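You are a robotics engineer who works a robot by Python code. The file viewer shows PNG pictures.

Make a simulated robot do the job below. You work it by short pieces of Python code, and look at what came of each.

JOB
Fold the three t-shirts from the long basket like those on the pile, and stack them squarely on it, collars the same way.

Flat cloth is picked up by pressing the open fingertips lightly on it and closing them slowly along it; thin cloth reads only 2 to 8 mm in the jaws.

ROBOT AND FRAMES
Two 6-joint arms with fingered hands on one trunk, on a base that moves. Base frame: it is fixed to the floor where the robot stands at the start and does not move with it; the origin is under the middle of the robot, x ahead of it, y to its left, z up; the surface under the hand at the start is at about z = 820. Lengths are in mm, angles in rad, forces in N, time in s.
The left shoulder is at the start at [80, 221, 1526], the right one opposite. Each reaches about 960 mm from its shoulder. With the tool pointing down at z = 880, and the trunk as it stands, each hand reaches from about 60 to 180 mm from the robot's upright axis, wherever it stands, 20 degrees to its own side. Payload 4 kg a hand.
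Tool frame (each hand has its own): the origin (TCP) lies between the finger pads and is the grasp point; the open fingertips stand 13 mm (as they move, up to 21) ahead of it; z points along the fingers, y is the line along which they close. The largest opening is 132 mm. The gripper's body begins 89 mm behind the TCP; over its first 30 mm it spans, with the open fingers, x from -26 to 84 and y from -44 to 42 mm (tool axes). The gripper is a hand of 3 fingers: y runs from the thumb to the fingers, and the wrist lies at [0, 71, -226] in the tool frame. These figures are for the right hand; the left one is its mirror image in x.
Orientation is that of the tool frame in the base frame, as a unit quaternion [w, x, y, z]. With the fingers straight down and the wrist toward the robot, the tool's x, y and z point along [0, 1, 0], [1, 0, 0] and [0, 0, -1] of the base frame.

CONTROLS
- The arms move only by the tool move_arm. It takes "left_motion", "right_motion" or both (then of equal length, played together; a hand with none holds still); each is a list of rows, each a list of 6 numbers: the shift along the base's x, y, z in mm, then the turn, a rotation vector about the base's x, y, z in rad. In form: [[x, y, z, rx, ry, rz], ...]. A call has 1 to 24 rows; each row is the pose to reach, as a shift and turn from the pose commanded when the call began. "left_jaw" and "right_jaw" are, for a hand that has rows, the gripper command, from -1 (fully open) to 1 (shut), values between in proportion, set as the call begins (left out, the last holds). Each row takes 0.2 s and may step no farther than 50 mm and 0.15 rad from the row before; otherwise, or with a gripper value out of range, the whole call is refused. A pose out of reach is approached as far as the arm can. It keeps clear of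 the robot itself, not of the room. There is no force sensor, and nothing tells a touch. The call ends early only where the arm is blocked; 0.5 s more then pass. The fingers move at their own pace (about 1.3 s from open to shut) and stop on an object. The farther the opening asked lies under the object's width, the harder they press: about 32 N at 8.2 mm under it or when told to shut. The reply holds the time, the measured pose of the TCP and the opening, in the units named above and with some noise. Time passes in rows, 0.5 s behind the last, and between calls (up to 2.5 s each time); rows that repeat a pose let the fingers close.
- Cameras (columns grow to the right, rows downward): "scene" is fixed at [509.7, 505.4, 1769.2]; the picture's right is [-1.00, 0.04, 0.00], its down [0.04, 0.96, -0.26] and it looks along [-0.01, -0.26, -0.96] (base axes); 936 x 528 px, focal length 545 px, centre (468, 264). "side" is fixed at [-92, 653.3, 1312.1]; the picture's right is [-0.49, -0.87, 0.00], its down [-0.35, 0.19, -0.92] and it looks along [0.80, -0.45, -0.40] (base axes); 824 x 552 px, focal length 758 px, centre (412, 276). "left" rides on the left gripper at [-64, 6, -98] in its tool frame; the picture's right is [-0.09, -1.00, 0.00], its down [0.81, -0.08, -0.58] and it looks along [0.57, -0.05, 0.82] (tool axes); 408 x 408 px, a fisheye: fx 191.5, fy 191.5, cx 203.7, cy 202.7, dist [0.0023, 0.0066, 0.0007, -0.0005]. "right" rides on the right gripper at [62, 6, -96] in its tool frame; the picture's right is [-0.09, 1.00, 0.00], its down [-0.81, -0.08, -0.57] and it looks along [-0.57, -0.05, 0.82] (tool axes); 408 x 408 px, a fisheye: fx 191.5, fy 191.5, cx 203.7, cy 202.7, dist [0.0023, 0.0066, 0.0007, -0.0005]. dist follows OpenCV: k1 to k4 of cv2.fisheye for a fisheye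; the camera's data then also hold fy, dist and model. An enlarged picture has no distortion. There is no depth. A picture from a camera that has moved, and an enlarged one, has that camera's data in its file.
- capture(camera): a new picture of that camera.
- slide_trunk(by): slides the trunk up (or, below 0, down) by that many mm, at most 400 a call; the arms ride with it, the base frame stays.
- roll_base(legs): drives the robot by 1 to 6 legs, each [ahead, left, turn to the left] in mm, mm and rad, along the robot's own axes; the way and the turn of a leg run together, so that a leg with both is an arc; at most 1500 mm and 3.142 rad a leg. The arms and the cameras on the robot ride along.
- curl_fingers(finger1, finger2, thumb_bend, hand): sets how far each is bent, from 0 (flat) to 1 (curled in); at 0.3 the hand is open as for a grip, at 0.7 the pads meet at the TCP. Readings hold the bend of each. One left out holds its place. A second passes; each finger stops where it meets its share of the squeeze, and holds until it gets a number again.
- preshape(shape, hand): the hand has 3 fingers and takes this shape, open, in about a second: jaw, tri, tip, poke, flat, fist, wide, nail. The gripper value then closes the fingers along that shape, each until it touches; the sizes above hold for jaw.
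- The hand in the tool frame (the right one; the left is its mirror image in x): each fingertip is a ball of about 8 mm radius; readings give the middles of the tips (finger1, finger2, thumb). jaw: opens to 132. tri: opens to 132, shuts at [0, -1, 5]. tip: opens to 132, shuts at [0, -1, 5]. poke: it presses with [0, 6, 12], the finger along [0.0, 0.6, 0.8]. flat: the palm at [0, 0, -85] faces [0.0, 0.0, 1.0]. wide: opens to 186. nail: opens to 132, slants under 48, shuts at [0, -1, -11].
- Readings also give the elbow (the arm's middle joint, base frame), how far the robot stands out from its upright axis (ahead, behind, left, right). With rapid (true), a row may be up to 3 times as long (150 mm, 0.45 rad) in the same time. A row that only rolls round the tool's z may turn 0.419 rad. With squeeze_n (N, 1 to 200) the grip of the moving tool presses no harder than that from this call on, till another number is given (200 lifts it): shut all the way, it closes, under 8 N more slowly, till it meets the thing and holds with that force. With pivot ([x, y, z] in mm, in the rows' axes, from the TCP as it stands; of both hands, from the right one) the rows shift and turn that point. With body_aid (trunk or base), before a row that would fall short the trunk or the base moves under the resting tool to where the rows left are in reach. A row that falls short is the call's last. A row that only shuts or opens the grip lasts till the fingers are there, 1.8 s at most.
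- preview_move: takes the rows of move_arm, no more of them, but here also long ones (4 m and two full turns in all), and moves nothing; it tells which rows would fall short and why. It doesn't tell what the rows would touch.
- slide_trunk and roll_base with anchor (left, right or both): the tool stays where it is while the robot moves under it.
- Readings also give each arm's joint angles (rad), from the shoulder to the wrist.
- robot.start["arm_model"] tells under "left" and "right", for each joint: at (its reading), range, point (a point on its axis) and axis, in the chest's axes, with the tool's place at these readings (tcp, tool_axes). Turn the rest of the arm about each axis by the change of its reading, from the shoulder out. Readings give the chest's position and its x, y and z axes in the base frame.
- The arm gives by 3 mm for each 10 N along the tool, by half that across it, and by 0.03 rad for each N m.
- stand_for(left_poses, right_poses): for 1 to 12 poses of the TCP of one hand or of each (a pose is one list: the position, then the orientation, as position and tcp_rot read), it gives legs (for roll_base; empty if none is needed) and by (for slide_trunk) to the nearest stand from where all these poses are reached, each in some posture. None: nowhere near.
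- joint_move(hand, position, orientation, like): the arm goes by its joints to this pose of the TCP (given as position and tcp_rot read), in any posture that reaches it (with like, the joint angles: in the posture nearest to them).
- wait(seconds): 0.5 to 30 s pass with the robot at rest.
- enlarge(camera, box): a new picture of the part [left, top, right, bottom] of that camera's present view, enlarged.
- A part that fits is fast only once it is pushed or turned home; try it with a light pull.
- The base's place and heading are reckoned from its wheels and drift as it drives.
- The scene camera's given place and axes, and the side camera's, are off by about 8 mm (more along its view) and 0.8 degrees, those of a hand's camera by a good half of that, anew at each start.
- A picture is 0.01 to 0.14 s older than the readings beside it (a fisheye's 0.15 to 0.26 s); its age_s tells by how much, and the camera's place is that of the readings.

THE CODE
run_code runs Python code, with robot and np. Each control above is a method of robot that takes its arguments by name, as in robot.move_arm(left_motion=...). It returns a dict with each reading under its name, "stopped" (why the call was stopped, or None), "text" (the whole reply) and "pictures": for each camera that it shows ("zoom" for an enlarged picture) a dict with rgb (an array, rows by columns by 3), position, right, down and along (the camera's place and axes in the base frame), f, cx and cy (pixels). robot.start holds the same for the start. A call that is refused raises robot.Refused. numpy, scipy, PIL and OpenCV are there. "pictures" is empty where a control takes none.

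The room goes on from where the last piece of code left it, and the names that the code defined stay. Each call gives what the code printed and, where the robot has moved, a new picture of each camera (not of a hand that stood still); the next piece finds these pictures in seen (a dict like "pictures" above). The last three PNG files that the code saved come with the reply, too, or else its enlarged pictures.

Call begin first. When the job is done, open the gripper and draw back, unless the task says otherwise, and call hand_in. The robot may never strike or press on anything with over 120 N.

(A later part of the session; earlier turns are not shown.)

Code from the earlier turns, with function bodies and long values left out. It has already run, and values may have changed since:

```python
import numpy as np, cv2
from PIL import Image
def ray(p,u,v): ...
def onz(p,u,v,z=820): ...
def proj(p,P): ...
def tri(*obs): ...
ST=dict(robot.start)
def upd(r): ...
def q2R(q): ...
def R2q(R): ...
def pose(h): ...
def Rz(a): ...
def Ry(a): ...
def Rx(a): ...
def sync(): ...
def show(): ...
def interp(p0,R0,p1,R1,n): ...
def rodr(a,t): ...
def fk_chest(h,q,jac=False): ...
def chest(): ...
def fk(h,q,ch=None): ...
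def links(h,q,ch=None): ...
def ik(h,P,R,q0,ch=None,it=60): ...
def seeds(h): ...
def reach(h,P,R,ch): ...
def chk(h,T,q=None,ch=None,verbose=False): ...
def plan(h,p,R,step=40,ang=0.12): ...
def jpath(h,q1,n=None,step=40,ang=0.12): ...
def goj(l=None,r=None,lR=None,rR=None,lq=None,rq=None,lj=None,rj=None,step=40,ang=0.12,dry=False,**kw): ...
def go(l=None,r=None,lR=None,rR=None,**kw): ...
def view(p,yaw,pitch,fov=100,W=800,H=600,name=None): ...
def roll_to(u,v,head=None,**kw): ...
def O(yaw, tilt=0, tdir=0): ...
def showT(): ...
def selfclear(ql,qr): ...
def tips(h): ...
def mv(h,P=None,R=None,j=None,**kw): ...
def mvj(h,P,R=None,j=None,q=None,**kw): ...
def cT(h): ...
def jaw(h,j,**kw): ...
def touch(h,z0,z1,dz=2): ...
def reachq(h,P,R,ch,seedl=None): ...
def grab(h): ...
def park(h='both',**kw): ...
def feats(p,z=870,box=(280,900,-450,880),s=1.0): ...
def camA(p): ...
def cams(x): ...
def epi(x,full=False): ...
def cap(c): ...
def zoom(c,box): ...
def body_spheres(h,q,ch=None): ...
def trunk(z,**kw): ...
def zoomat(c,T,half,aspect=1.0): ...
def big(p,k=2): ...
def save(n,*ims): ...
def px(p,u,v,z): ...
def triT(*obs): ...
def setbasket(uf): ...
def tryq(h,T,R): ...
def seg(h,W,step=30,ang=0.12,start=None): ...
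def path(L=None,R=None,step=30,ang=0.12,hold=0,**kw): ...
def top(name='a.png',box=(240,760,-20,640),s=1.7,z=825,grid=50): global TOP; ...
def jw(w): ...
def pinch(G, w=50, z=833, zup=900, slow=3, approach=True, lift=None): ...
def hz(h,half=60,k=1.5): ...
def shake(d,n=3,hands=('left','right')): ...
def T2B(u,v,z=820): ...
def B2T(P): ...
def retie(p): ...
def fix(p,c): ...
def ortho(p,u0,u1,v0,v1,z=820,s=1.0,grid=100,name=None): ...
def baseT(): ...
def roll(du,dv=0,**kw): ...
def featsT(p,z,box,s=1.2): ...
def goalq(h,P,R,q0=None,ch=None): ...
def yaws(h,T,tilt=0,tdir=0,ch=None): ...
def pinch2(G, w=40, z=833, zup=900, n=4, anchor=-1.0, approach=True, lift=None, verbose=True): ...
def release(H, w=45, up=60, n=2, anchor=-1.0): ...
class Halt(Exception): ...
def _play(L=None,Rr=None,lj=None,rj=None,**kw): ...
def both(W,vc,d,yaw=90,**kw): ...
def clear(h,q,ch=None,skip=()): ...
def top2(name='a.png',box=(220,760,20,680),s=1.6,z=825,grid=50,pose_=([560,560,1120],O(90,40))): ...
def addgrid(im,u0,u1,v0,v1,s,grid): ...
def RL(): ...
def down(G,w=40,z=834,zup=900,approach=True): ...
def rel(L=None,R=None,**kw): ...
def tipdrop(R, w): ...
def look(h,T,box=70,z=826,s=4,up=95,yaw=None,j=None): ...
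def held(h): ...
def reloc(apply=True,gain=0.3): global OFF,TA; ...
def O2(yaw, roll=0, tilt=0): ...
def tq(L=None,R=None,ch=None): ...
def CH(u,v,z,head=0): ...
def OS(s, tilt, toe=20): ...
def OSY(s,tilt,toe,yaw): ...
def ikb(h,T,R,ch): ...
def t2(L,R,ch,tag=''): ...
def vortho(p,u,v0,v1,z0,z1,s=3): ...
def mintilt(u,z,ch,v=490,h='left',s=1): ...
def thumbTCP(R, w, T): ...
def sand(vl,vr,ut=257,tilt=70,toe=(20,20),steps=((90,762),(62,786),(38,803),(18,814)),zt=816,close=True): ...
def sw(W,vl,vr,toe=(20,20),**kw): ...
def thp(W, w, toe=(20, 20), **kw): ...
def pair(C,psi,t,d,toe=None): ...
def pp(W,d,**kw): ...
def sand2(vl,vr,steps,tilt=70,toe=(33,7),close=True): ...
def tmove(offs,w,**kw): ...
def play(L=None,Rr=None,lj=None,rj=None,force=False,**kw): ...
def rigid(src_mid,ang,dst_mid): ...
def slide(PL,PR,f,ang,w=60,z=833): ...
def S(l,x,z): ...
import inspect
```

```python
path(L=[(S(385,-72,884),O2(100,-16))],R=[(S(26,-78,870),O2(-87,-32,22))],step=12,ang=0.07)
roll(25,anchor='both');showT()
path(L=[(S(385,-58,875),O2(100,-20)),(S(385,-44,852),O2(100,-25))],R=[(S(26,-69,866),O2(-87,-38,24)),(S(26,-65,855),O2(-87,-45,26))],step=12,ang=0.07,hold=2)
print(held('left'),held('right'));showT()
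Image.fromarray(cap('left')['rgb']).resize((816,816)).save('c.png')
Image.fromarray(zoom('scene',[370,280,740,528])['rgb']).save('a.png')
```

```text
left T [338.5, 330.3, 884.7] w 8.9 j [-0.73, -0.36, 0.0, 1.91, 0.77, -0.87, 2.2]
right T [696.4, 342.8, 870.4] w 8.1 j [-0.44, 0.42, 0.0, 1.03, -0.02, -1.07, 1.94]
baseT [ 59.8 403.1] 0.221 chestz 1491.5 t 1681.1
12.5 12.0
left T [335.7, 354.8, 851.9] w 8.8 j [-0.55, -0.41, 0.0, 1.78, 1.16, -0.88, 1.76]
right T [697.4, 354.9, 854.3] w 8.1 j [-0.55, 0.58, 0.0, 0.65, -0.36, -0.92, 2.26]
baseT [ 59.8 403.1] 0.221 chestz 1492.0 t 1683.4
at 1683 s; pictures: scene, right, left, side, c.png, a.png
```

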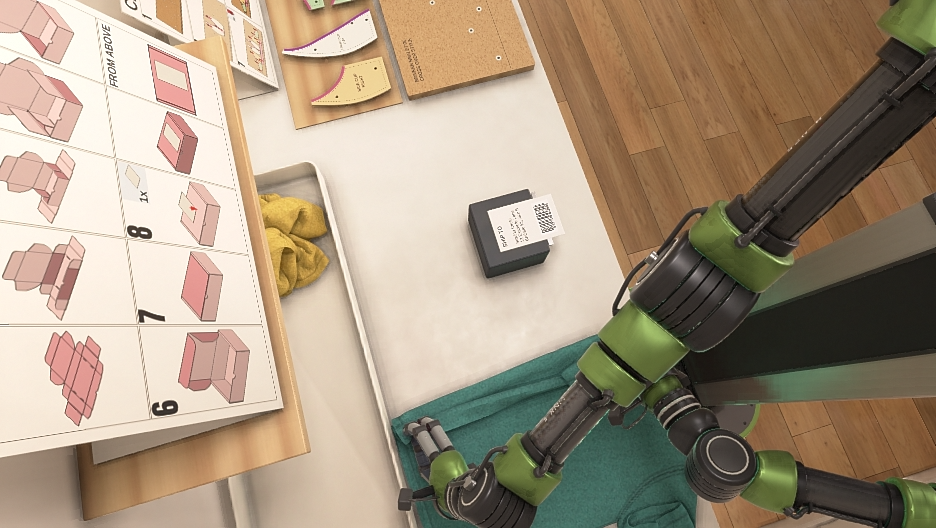

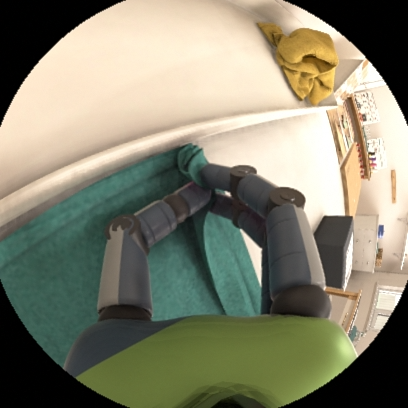

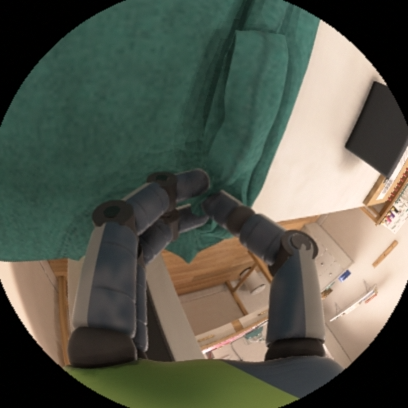

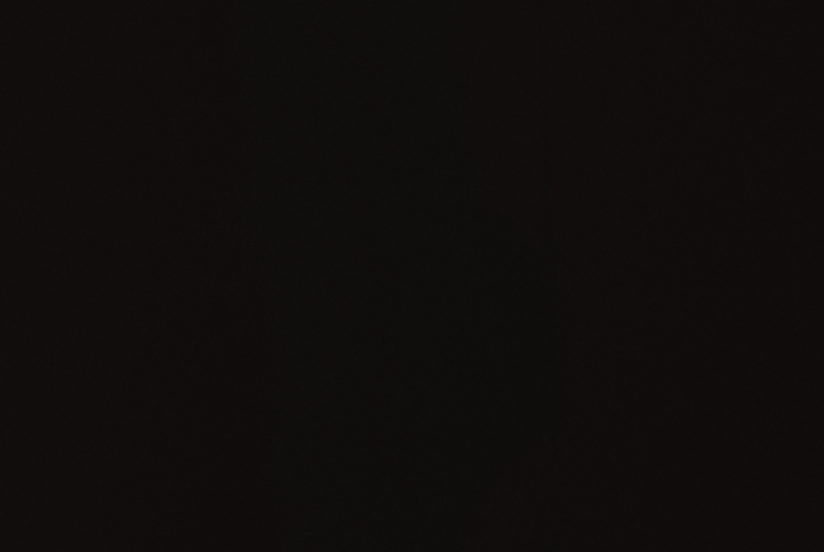

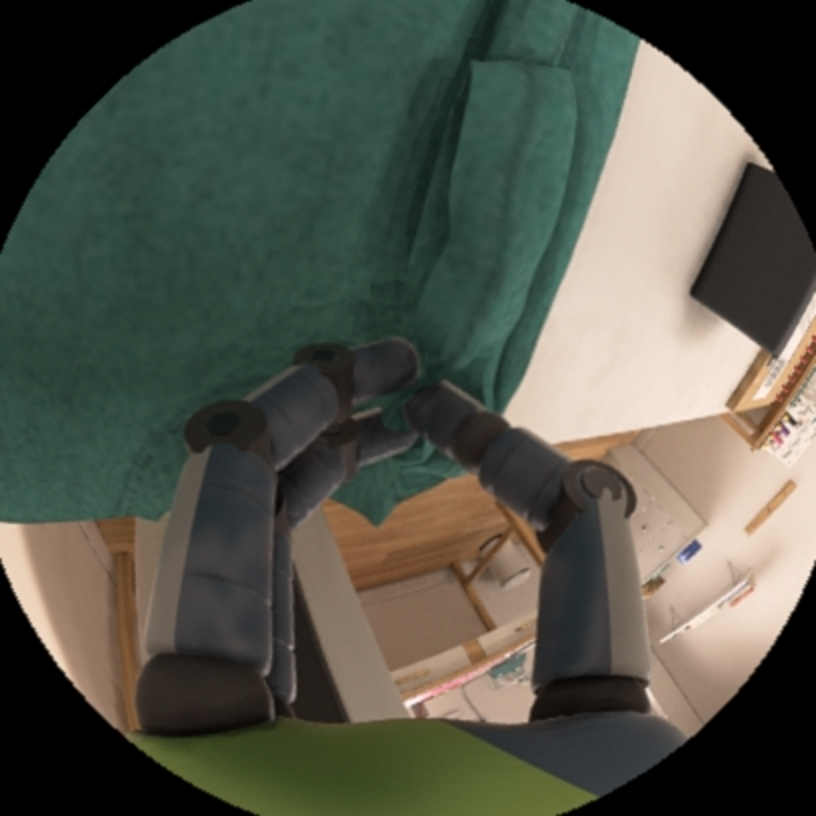

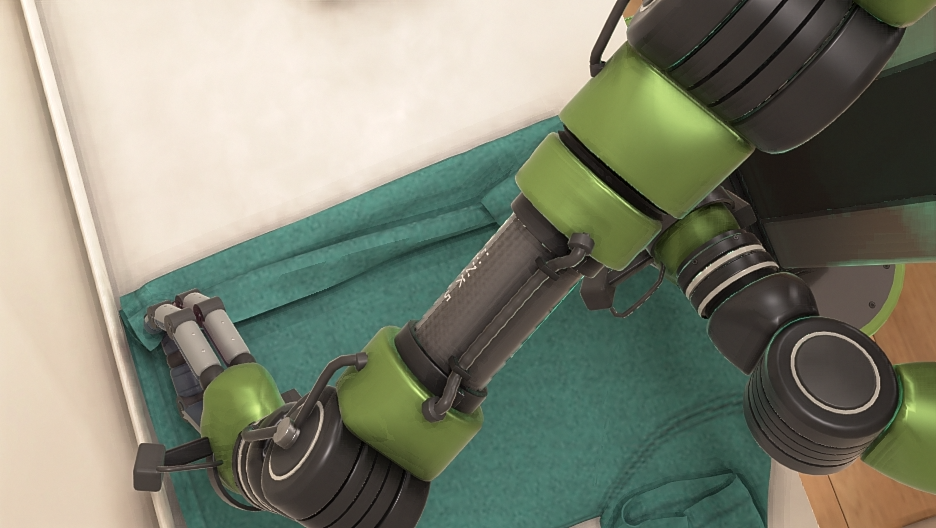

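```python
top('a.png',box=(220,760,180,560),s=1.9,z=826,grid=20)
p=zoomat('left',S(385,-95,828),110);Image.fromarray(ortho(p,220,480,230,450,z=828,s=3,grid=20)).save('b.png')
print([np.round(S(l,-97,0)[:2]).tolist() for l in (0,200,400)])
```

```text
[[724.0, 325.0], [524.0, 313.0], [325.0, 302.0]]
at 1683 s; pictures: a.png, b.png
```

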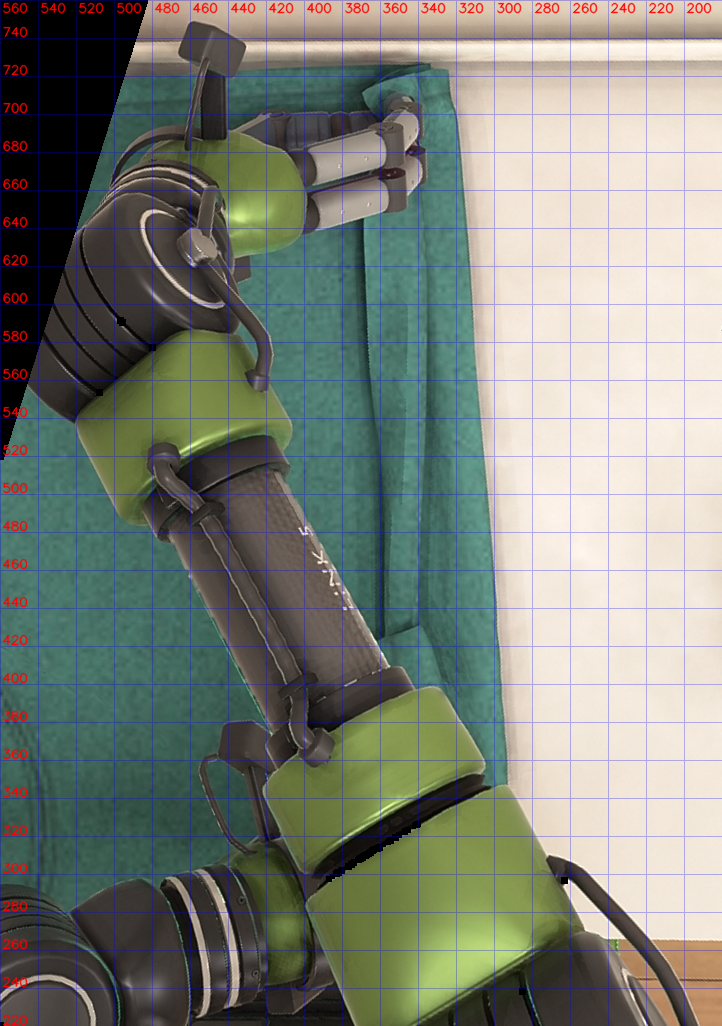

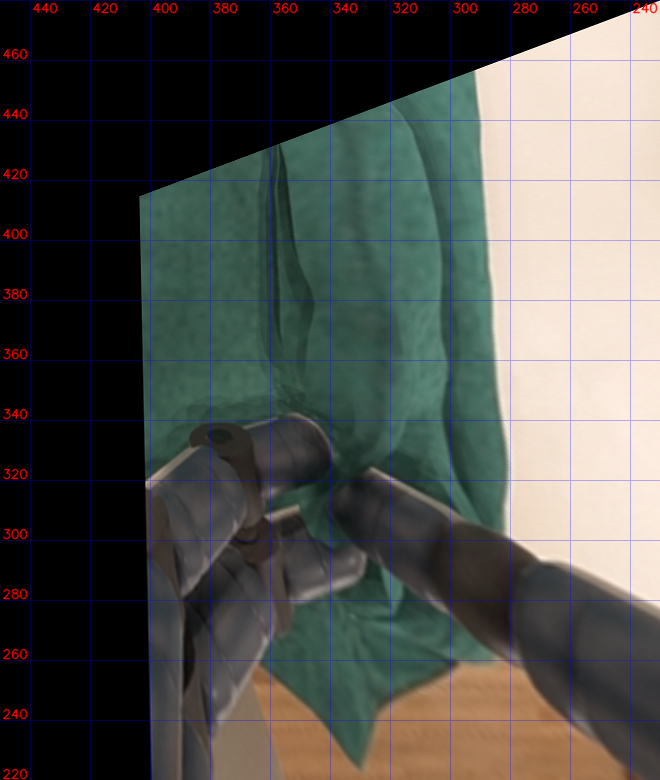

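```python
path(L=[(S(385,-26,852),O2(100,-25))],R=[(S(26,-61,853),O2(-87,-45,26))],step=8,ang=0.07,hold=2)
p=zoomat('left',S(385,-95,828),110);Image.fromarray(ortho(p,220,480,230,450,z=828,s=3,grid=20)).save('b.png')
path(L=[(S(385,-26,853),O2(100,-25))],R=[(S(26,-61,856),O2(-87,-45,26))],lj=jw(26),rj=jw(26),hold=2)
path(L=[(S(385,-10,880),O2(100,-25)),(S(385,5,930),O2(100,-15))],R=[(S(28,-35,876),O2(-87,-45,26)),(S(45,-20,930),O2(-87,-30,22))],step=[10,25])
Image.fromarray(cap('left')['rgb']).resize((816,816)).save('c.png')
```

```text
at 1689 s; pictures: scene, right, left, side, b.png, c.png
```

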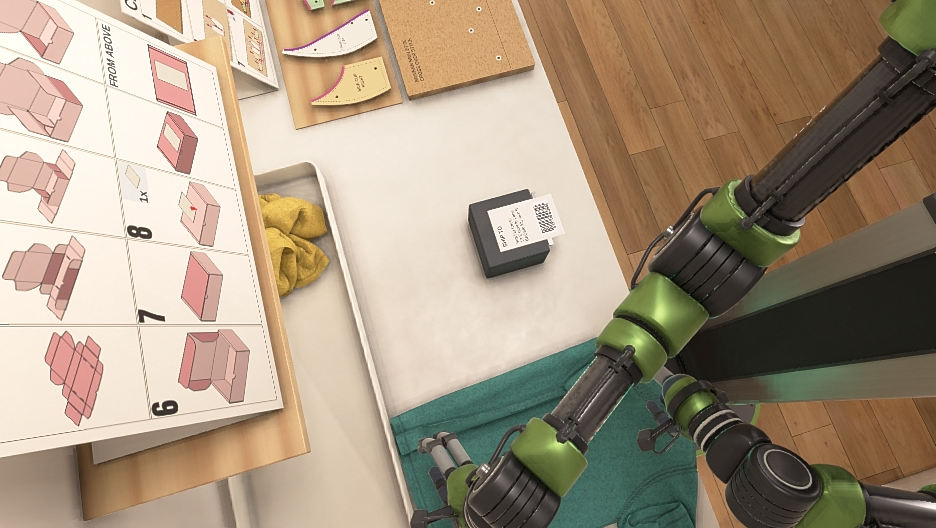

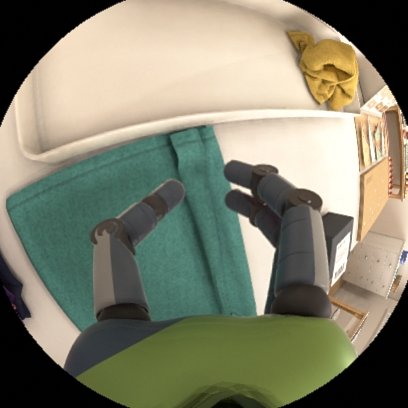

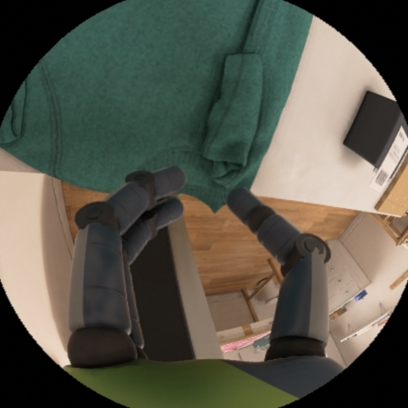

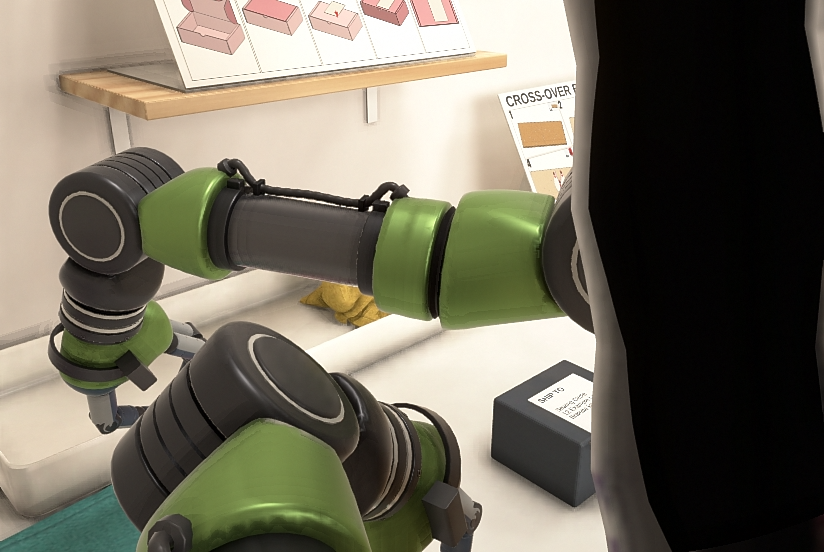

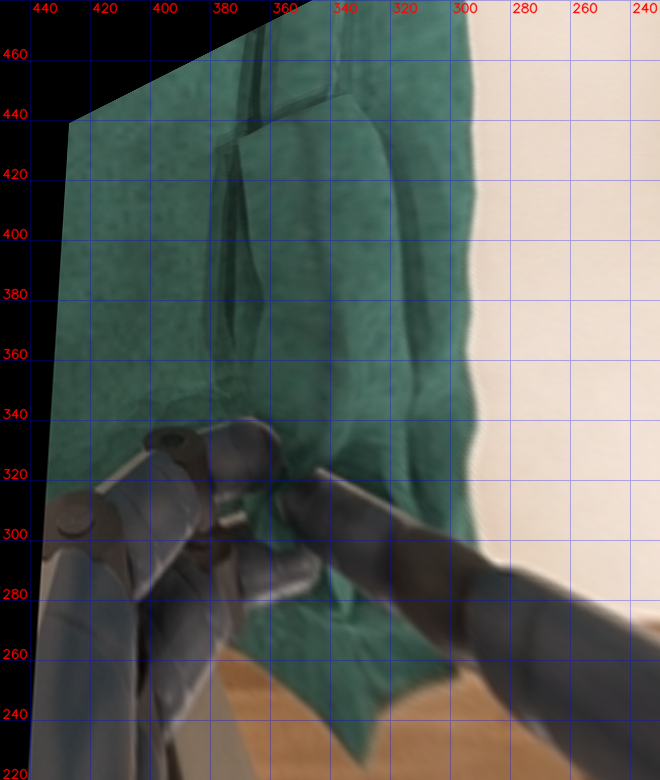

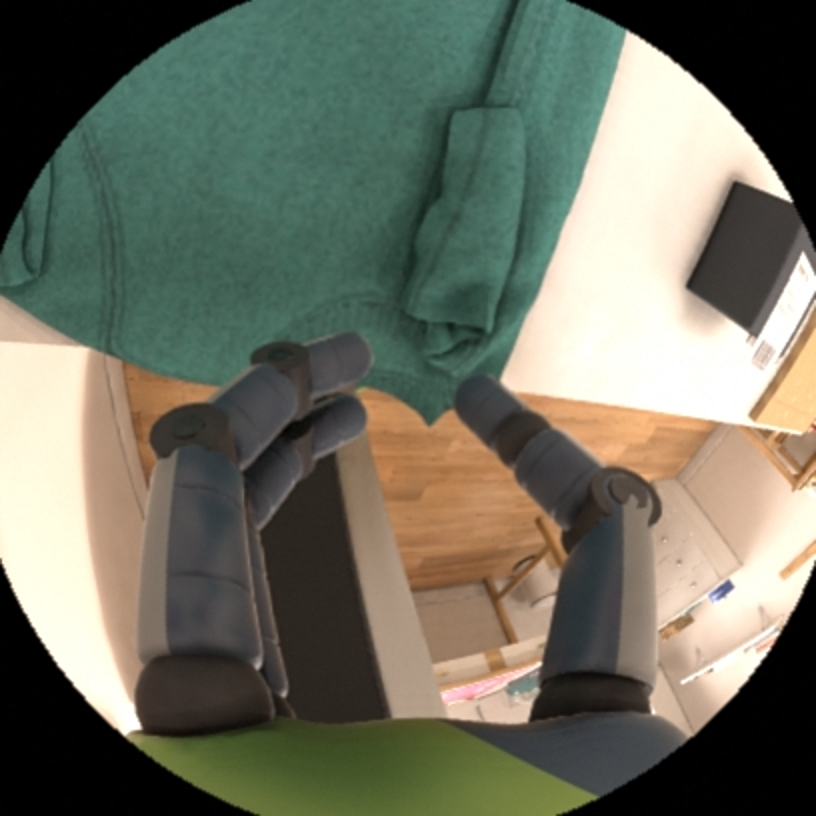

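```python
rel([20,60,60],[-60,-40,60],step=35)
park()
top2('a.png',box=(220,760,240,680),s=1.9,z=826,grid=20)
Image.fromarray(zoomat('scene',[370,350,830],50)['rgb']).save('b.png')
```

```text
at 1696 s; pictures: scene, right, left, side, a.png, b.png
```

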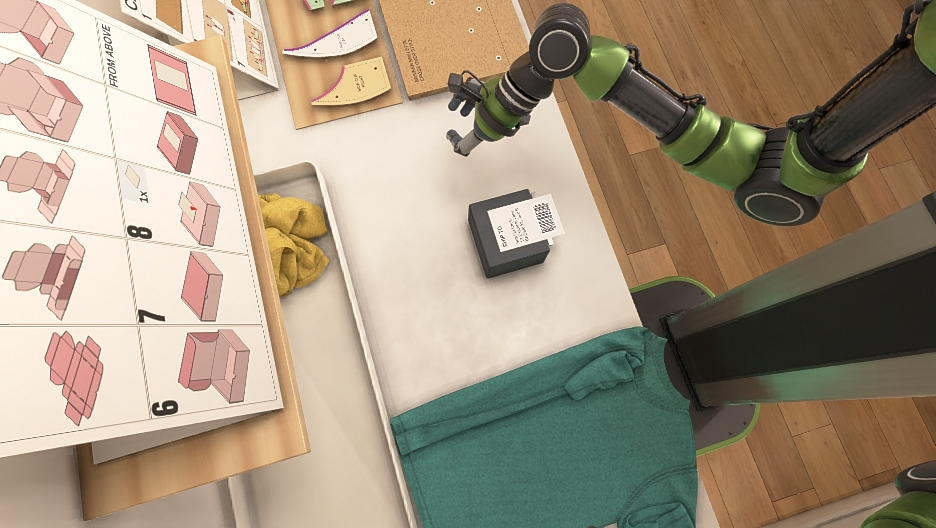

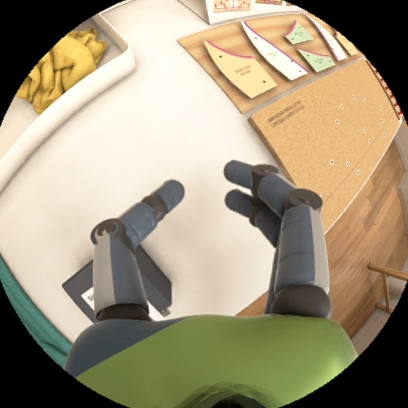

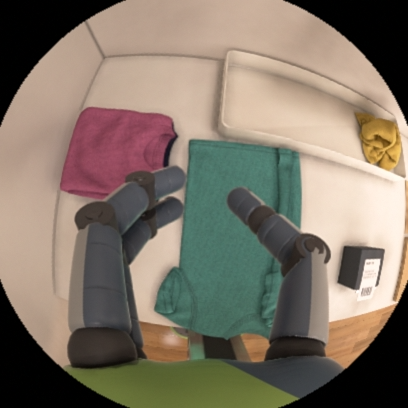

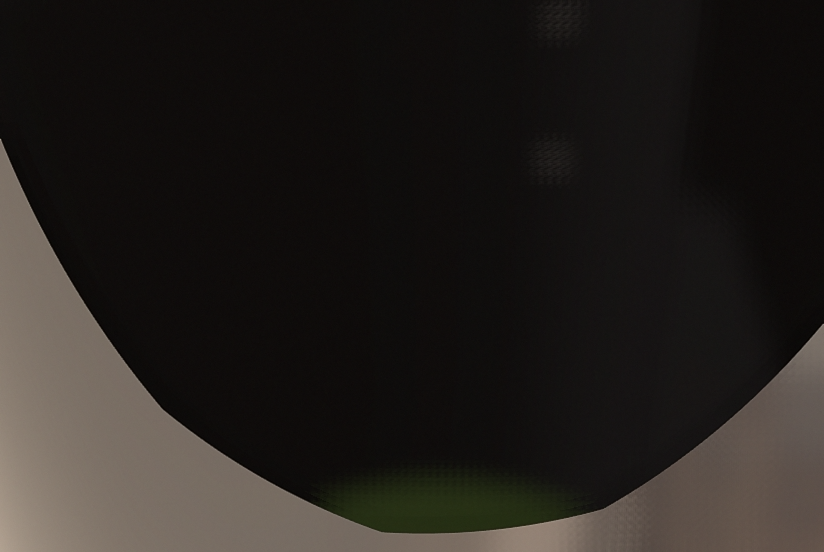

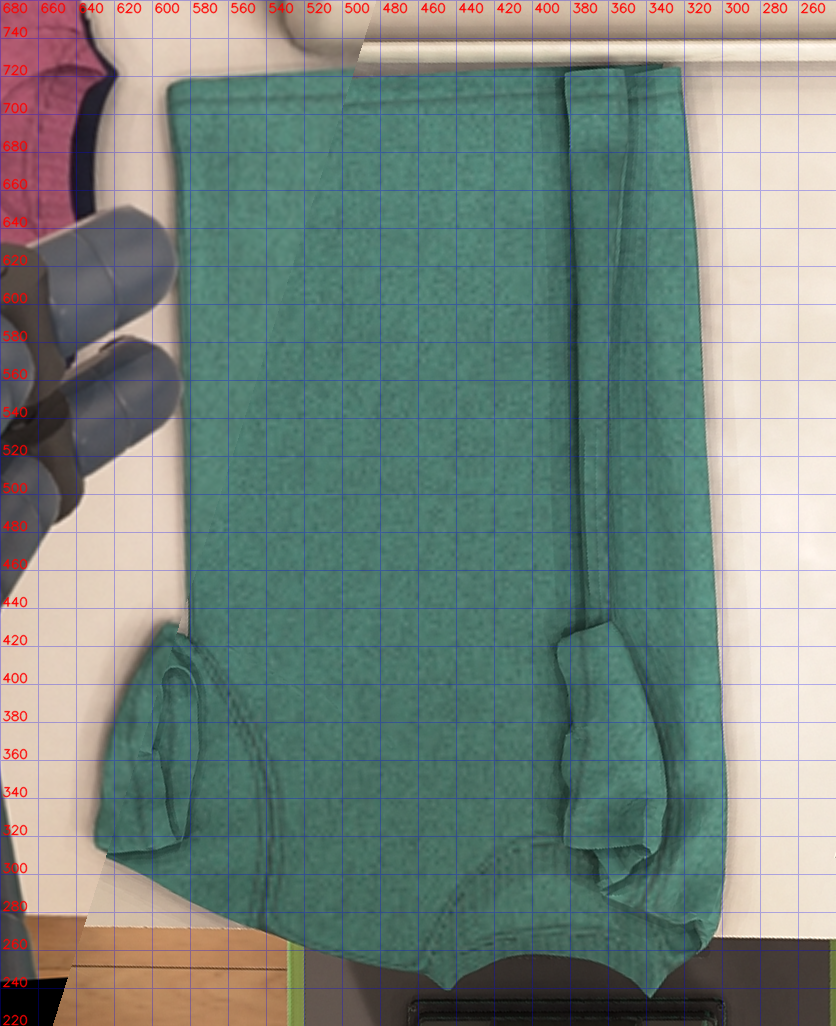

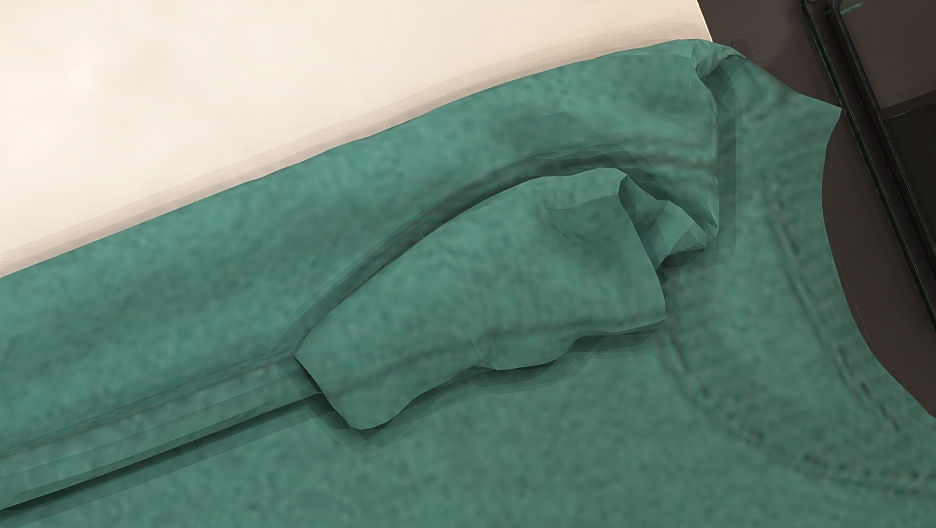

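```python
mvj('left',[400,470,905],O2(100,-45,0),j=jw(100),step=45,ang=.14);upd(robot.wait(seconds=0.5))
pA=zoomat('left',[370,370,835],60);Image.fromarray(pA['rgb']).save('a.png')
pS=zoomat('scene',[370,360,835],45);Image.fromarray(pS['rgb']).save('b.png');showT()
```

```text
left T [397.7, 468.4, 905.9] w 99.6 j [0.22, -0.3, 0.0, 1.67, 1.46, -1.66, 1.48]
right T [489.9, -81.9, 993.0] w 27.7 j [0.76, -0.15, 0.0, 2.05, 0.61, -1.51, 1.19]
baseT [ 59.8 403.1] 0.221 chestz 1491.0 t 1699.0
at 1699 s; pictures: scene, left, side, a.png, b.png
```

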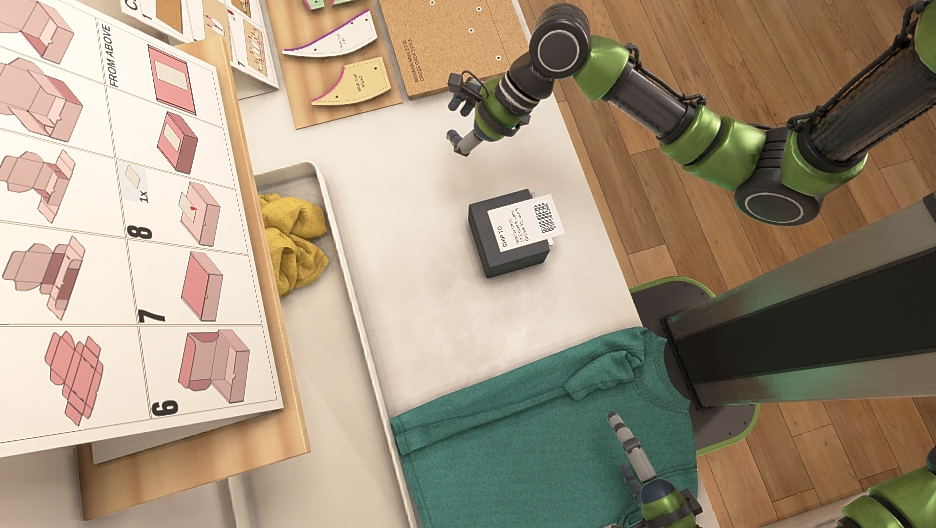

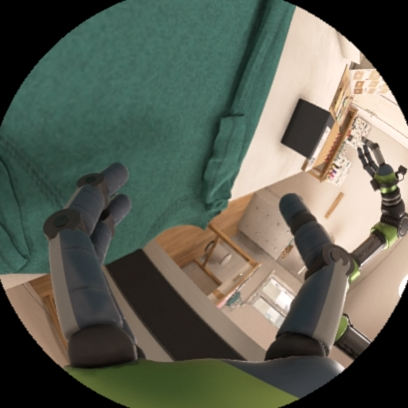

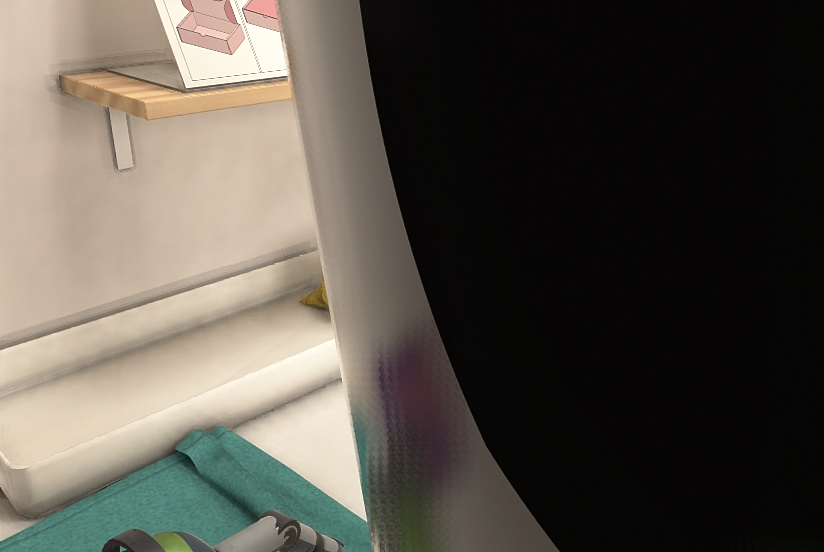

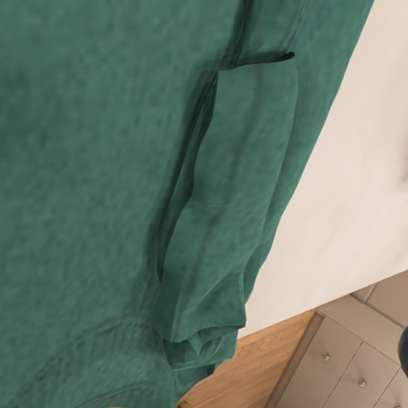

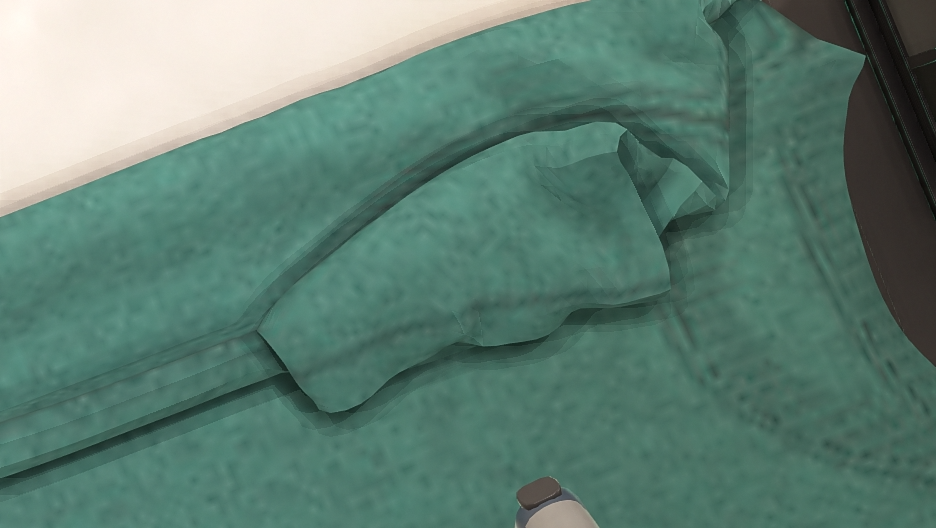

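```python
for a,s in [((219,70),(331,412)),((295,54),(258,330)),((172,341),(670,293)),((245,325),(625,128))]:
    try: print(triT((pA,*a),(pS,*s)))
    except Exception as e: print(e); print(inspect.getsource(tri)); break
```

```text
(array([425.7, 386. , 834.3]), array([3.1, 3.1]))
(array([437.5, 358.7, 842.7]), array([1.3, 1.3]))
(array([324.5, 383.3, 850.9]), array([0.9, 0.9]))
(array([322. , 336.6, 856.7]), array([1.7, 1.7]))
at 1699 s; pictures: none, as the robot has not moved
```

```python
pinch2({'left':(347,366,O2(97,-8))},w=26,z=852,zup=900,anchor=0,lift=10)
print(held('left'))
Image.fromarray(zoomat('left',[347,366,850],70)['rgb']).resize((816,816)).save('a.png')
rel([0,22,0],None,step=8,hold=2)
Image.fromarray(zoomat('left',[347,376,850],90)['rgb']).resize((816,816)).save('b.png')
```

```text
left down [347.1 366.5 852.6] tipz [837.  836.9 843.6]
left w 0.0 [[-12.3, 1.6, 2.2], [12.0, 0.8, 1.5], [0.8, 1.7, -1.3]] at [347. 366. 862.]
-0.1
at 1709 s; pictures: scene, left, side, a.png, b.png
```

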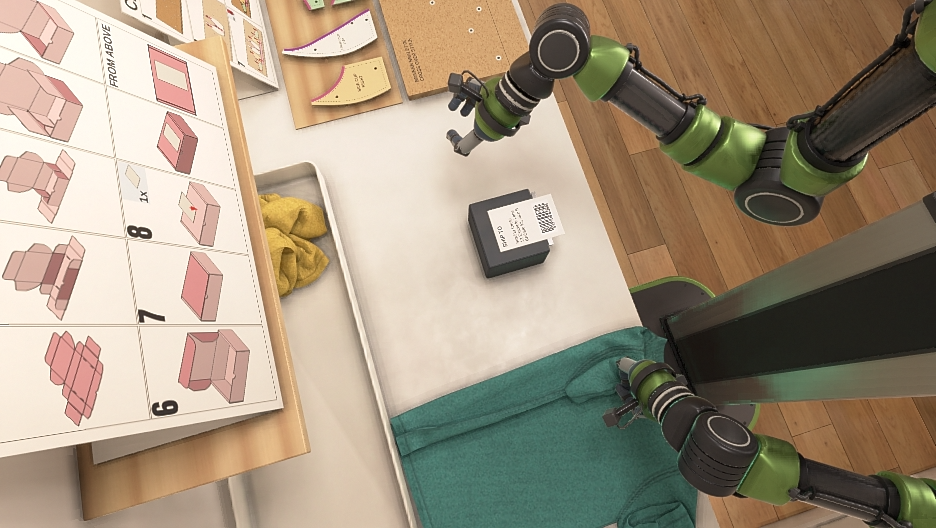

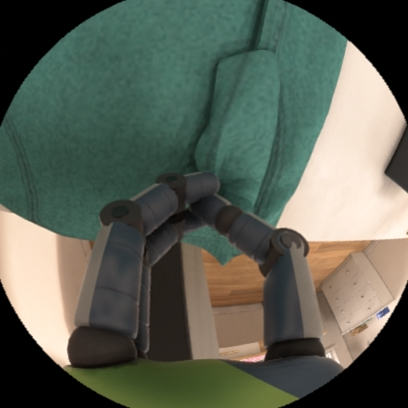

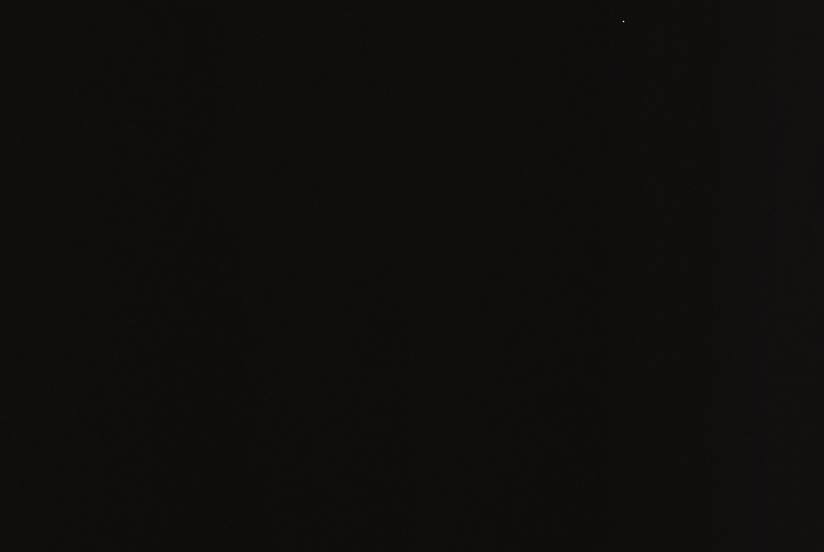

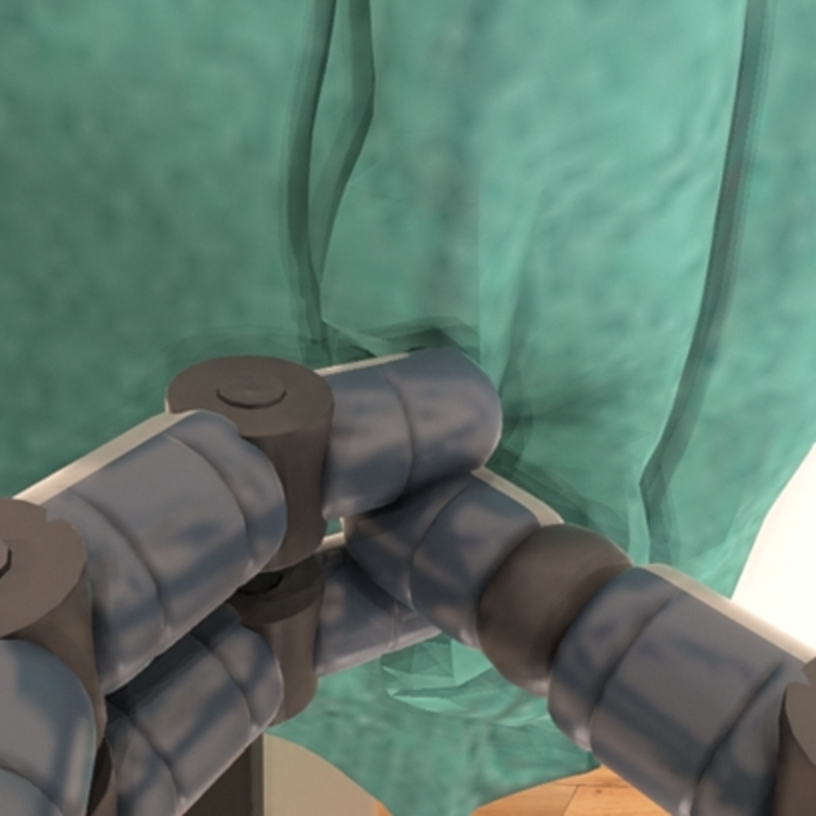

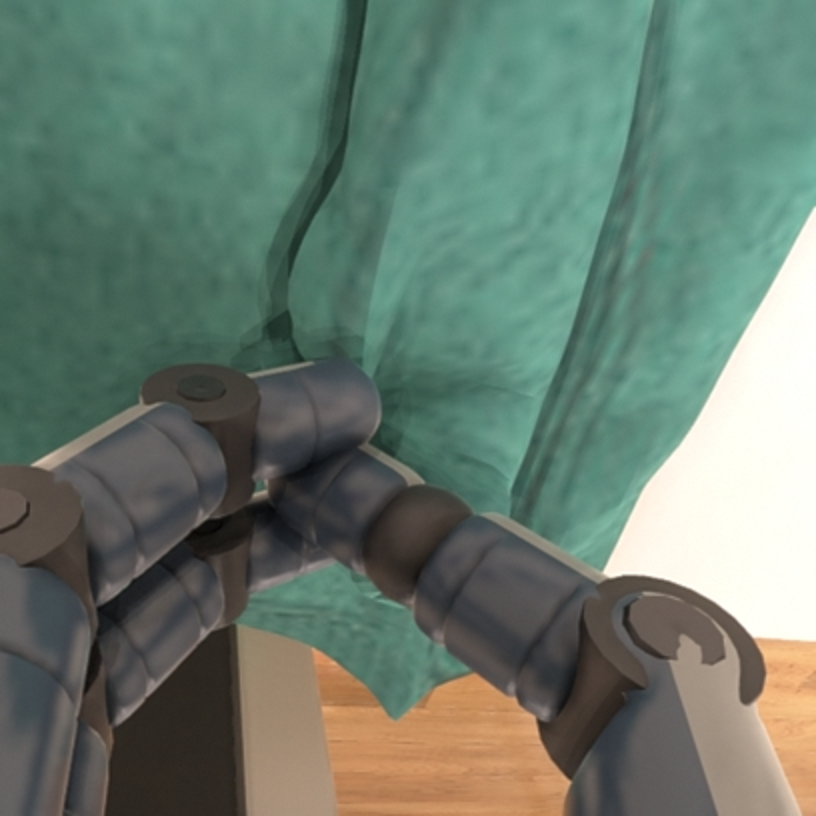

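```python
rel([0,22,0],None,step=8,hold=2)
print(held('left'),cT('left'))
Image.fromarray(zoomat('left',[347,386,850],120)['rgb']).resize((816,816)).save('b.png')
top('a.png',box=(220,500,260,500),s=3,z=830,grid=20)
```

```text
-0.1 [347. 410. 862.]
at 1710 s; pictures: scene, left, side, b.png, a.png
```

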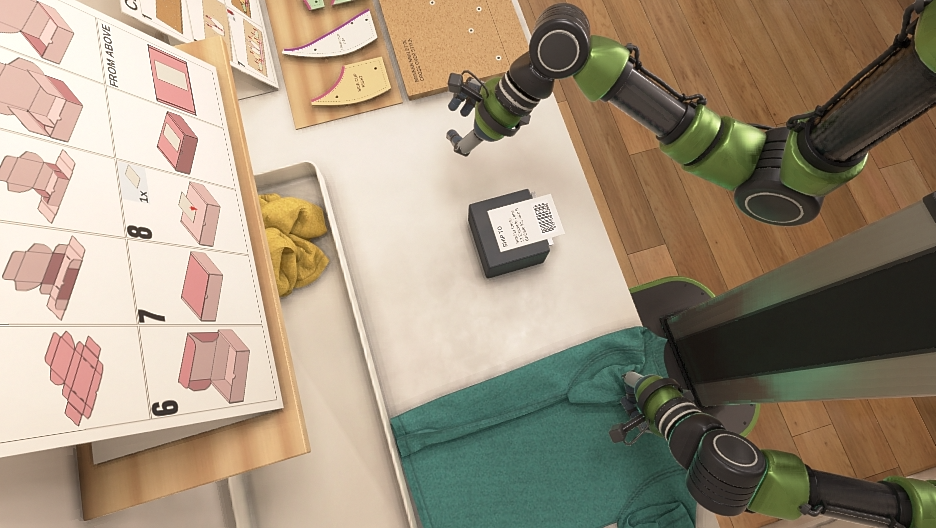

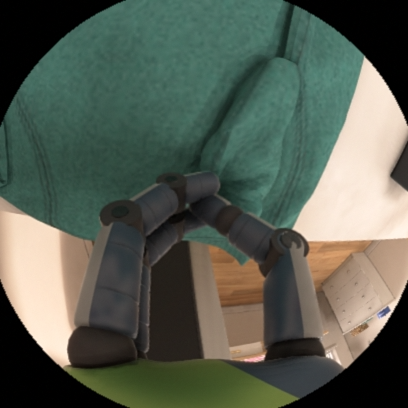

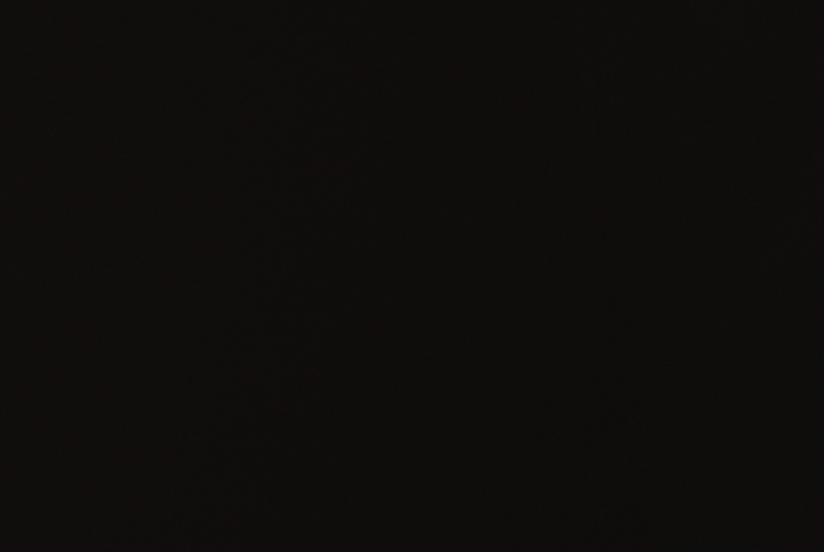

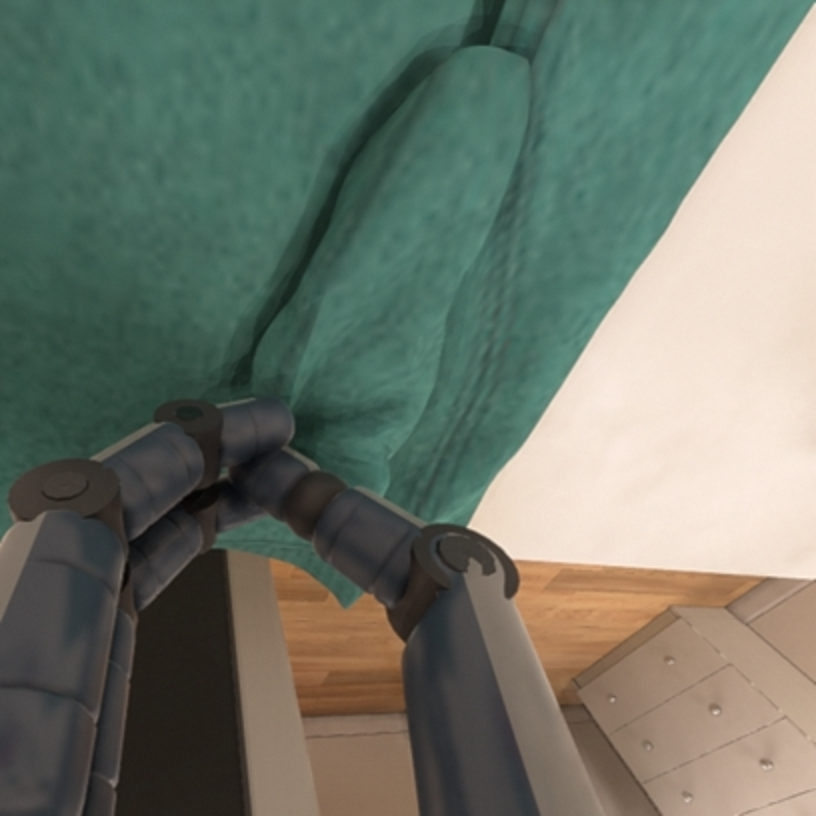

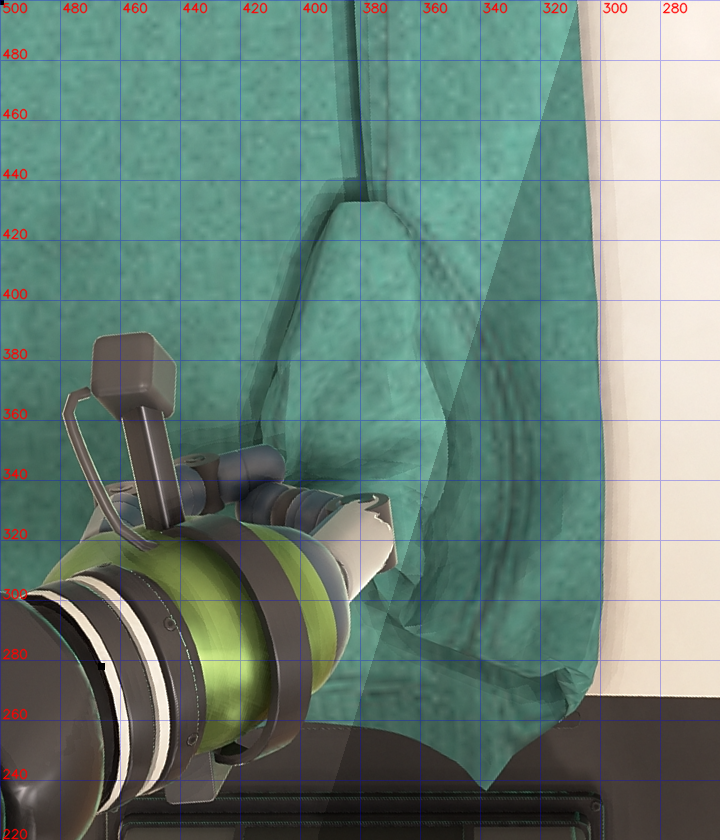

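```python
rel([5,30,-6],None,step=8,hold=2)
print(held('left'),cT('left'))
Image.fromarray(zoomat('left',[347,386,850],120)['rgb']).resize((816,816)).save('b.png')
top('a.png',box=(220,500,260,500),s=3,z=830,grid=20)
```

```text
-0.7 [352. 440. 856.]
at 1712 s; pictures: scene, left, side, b.png, a.png
```

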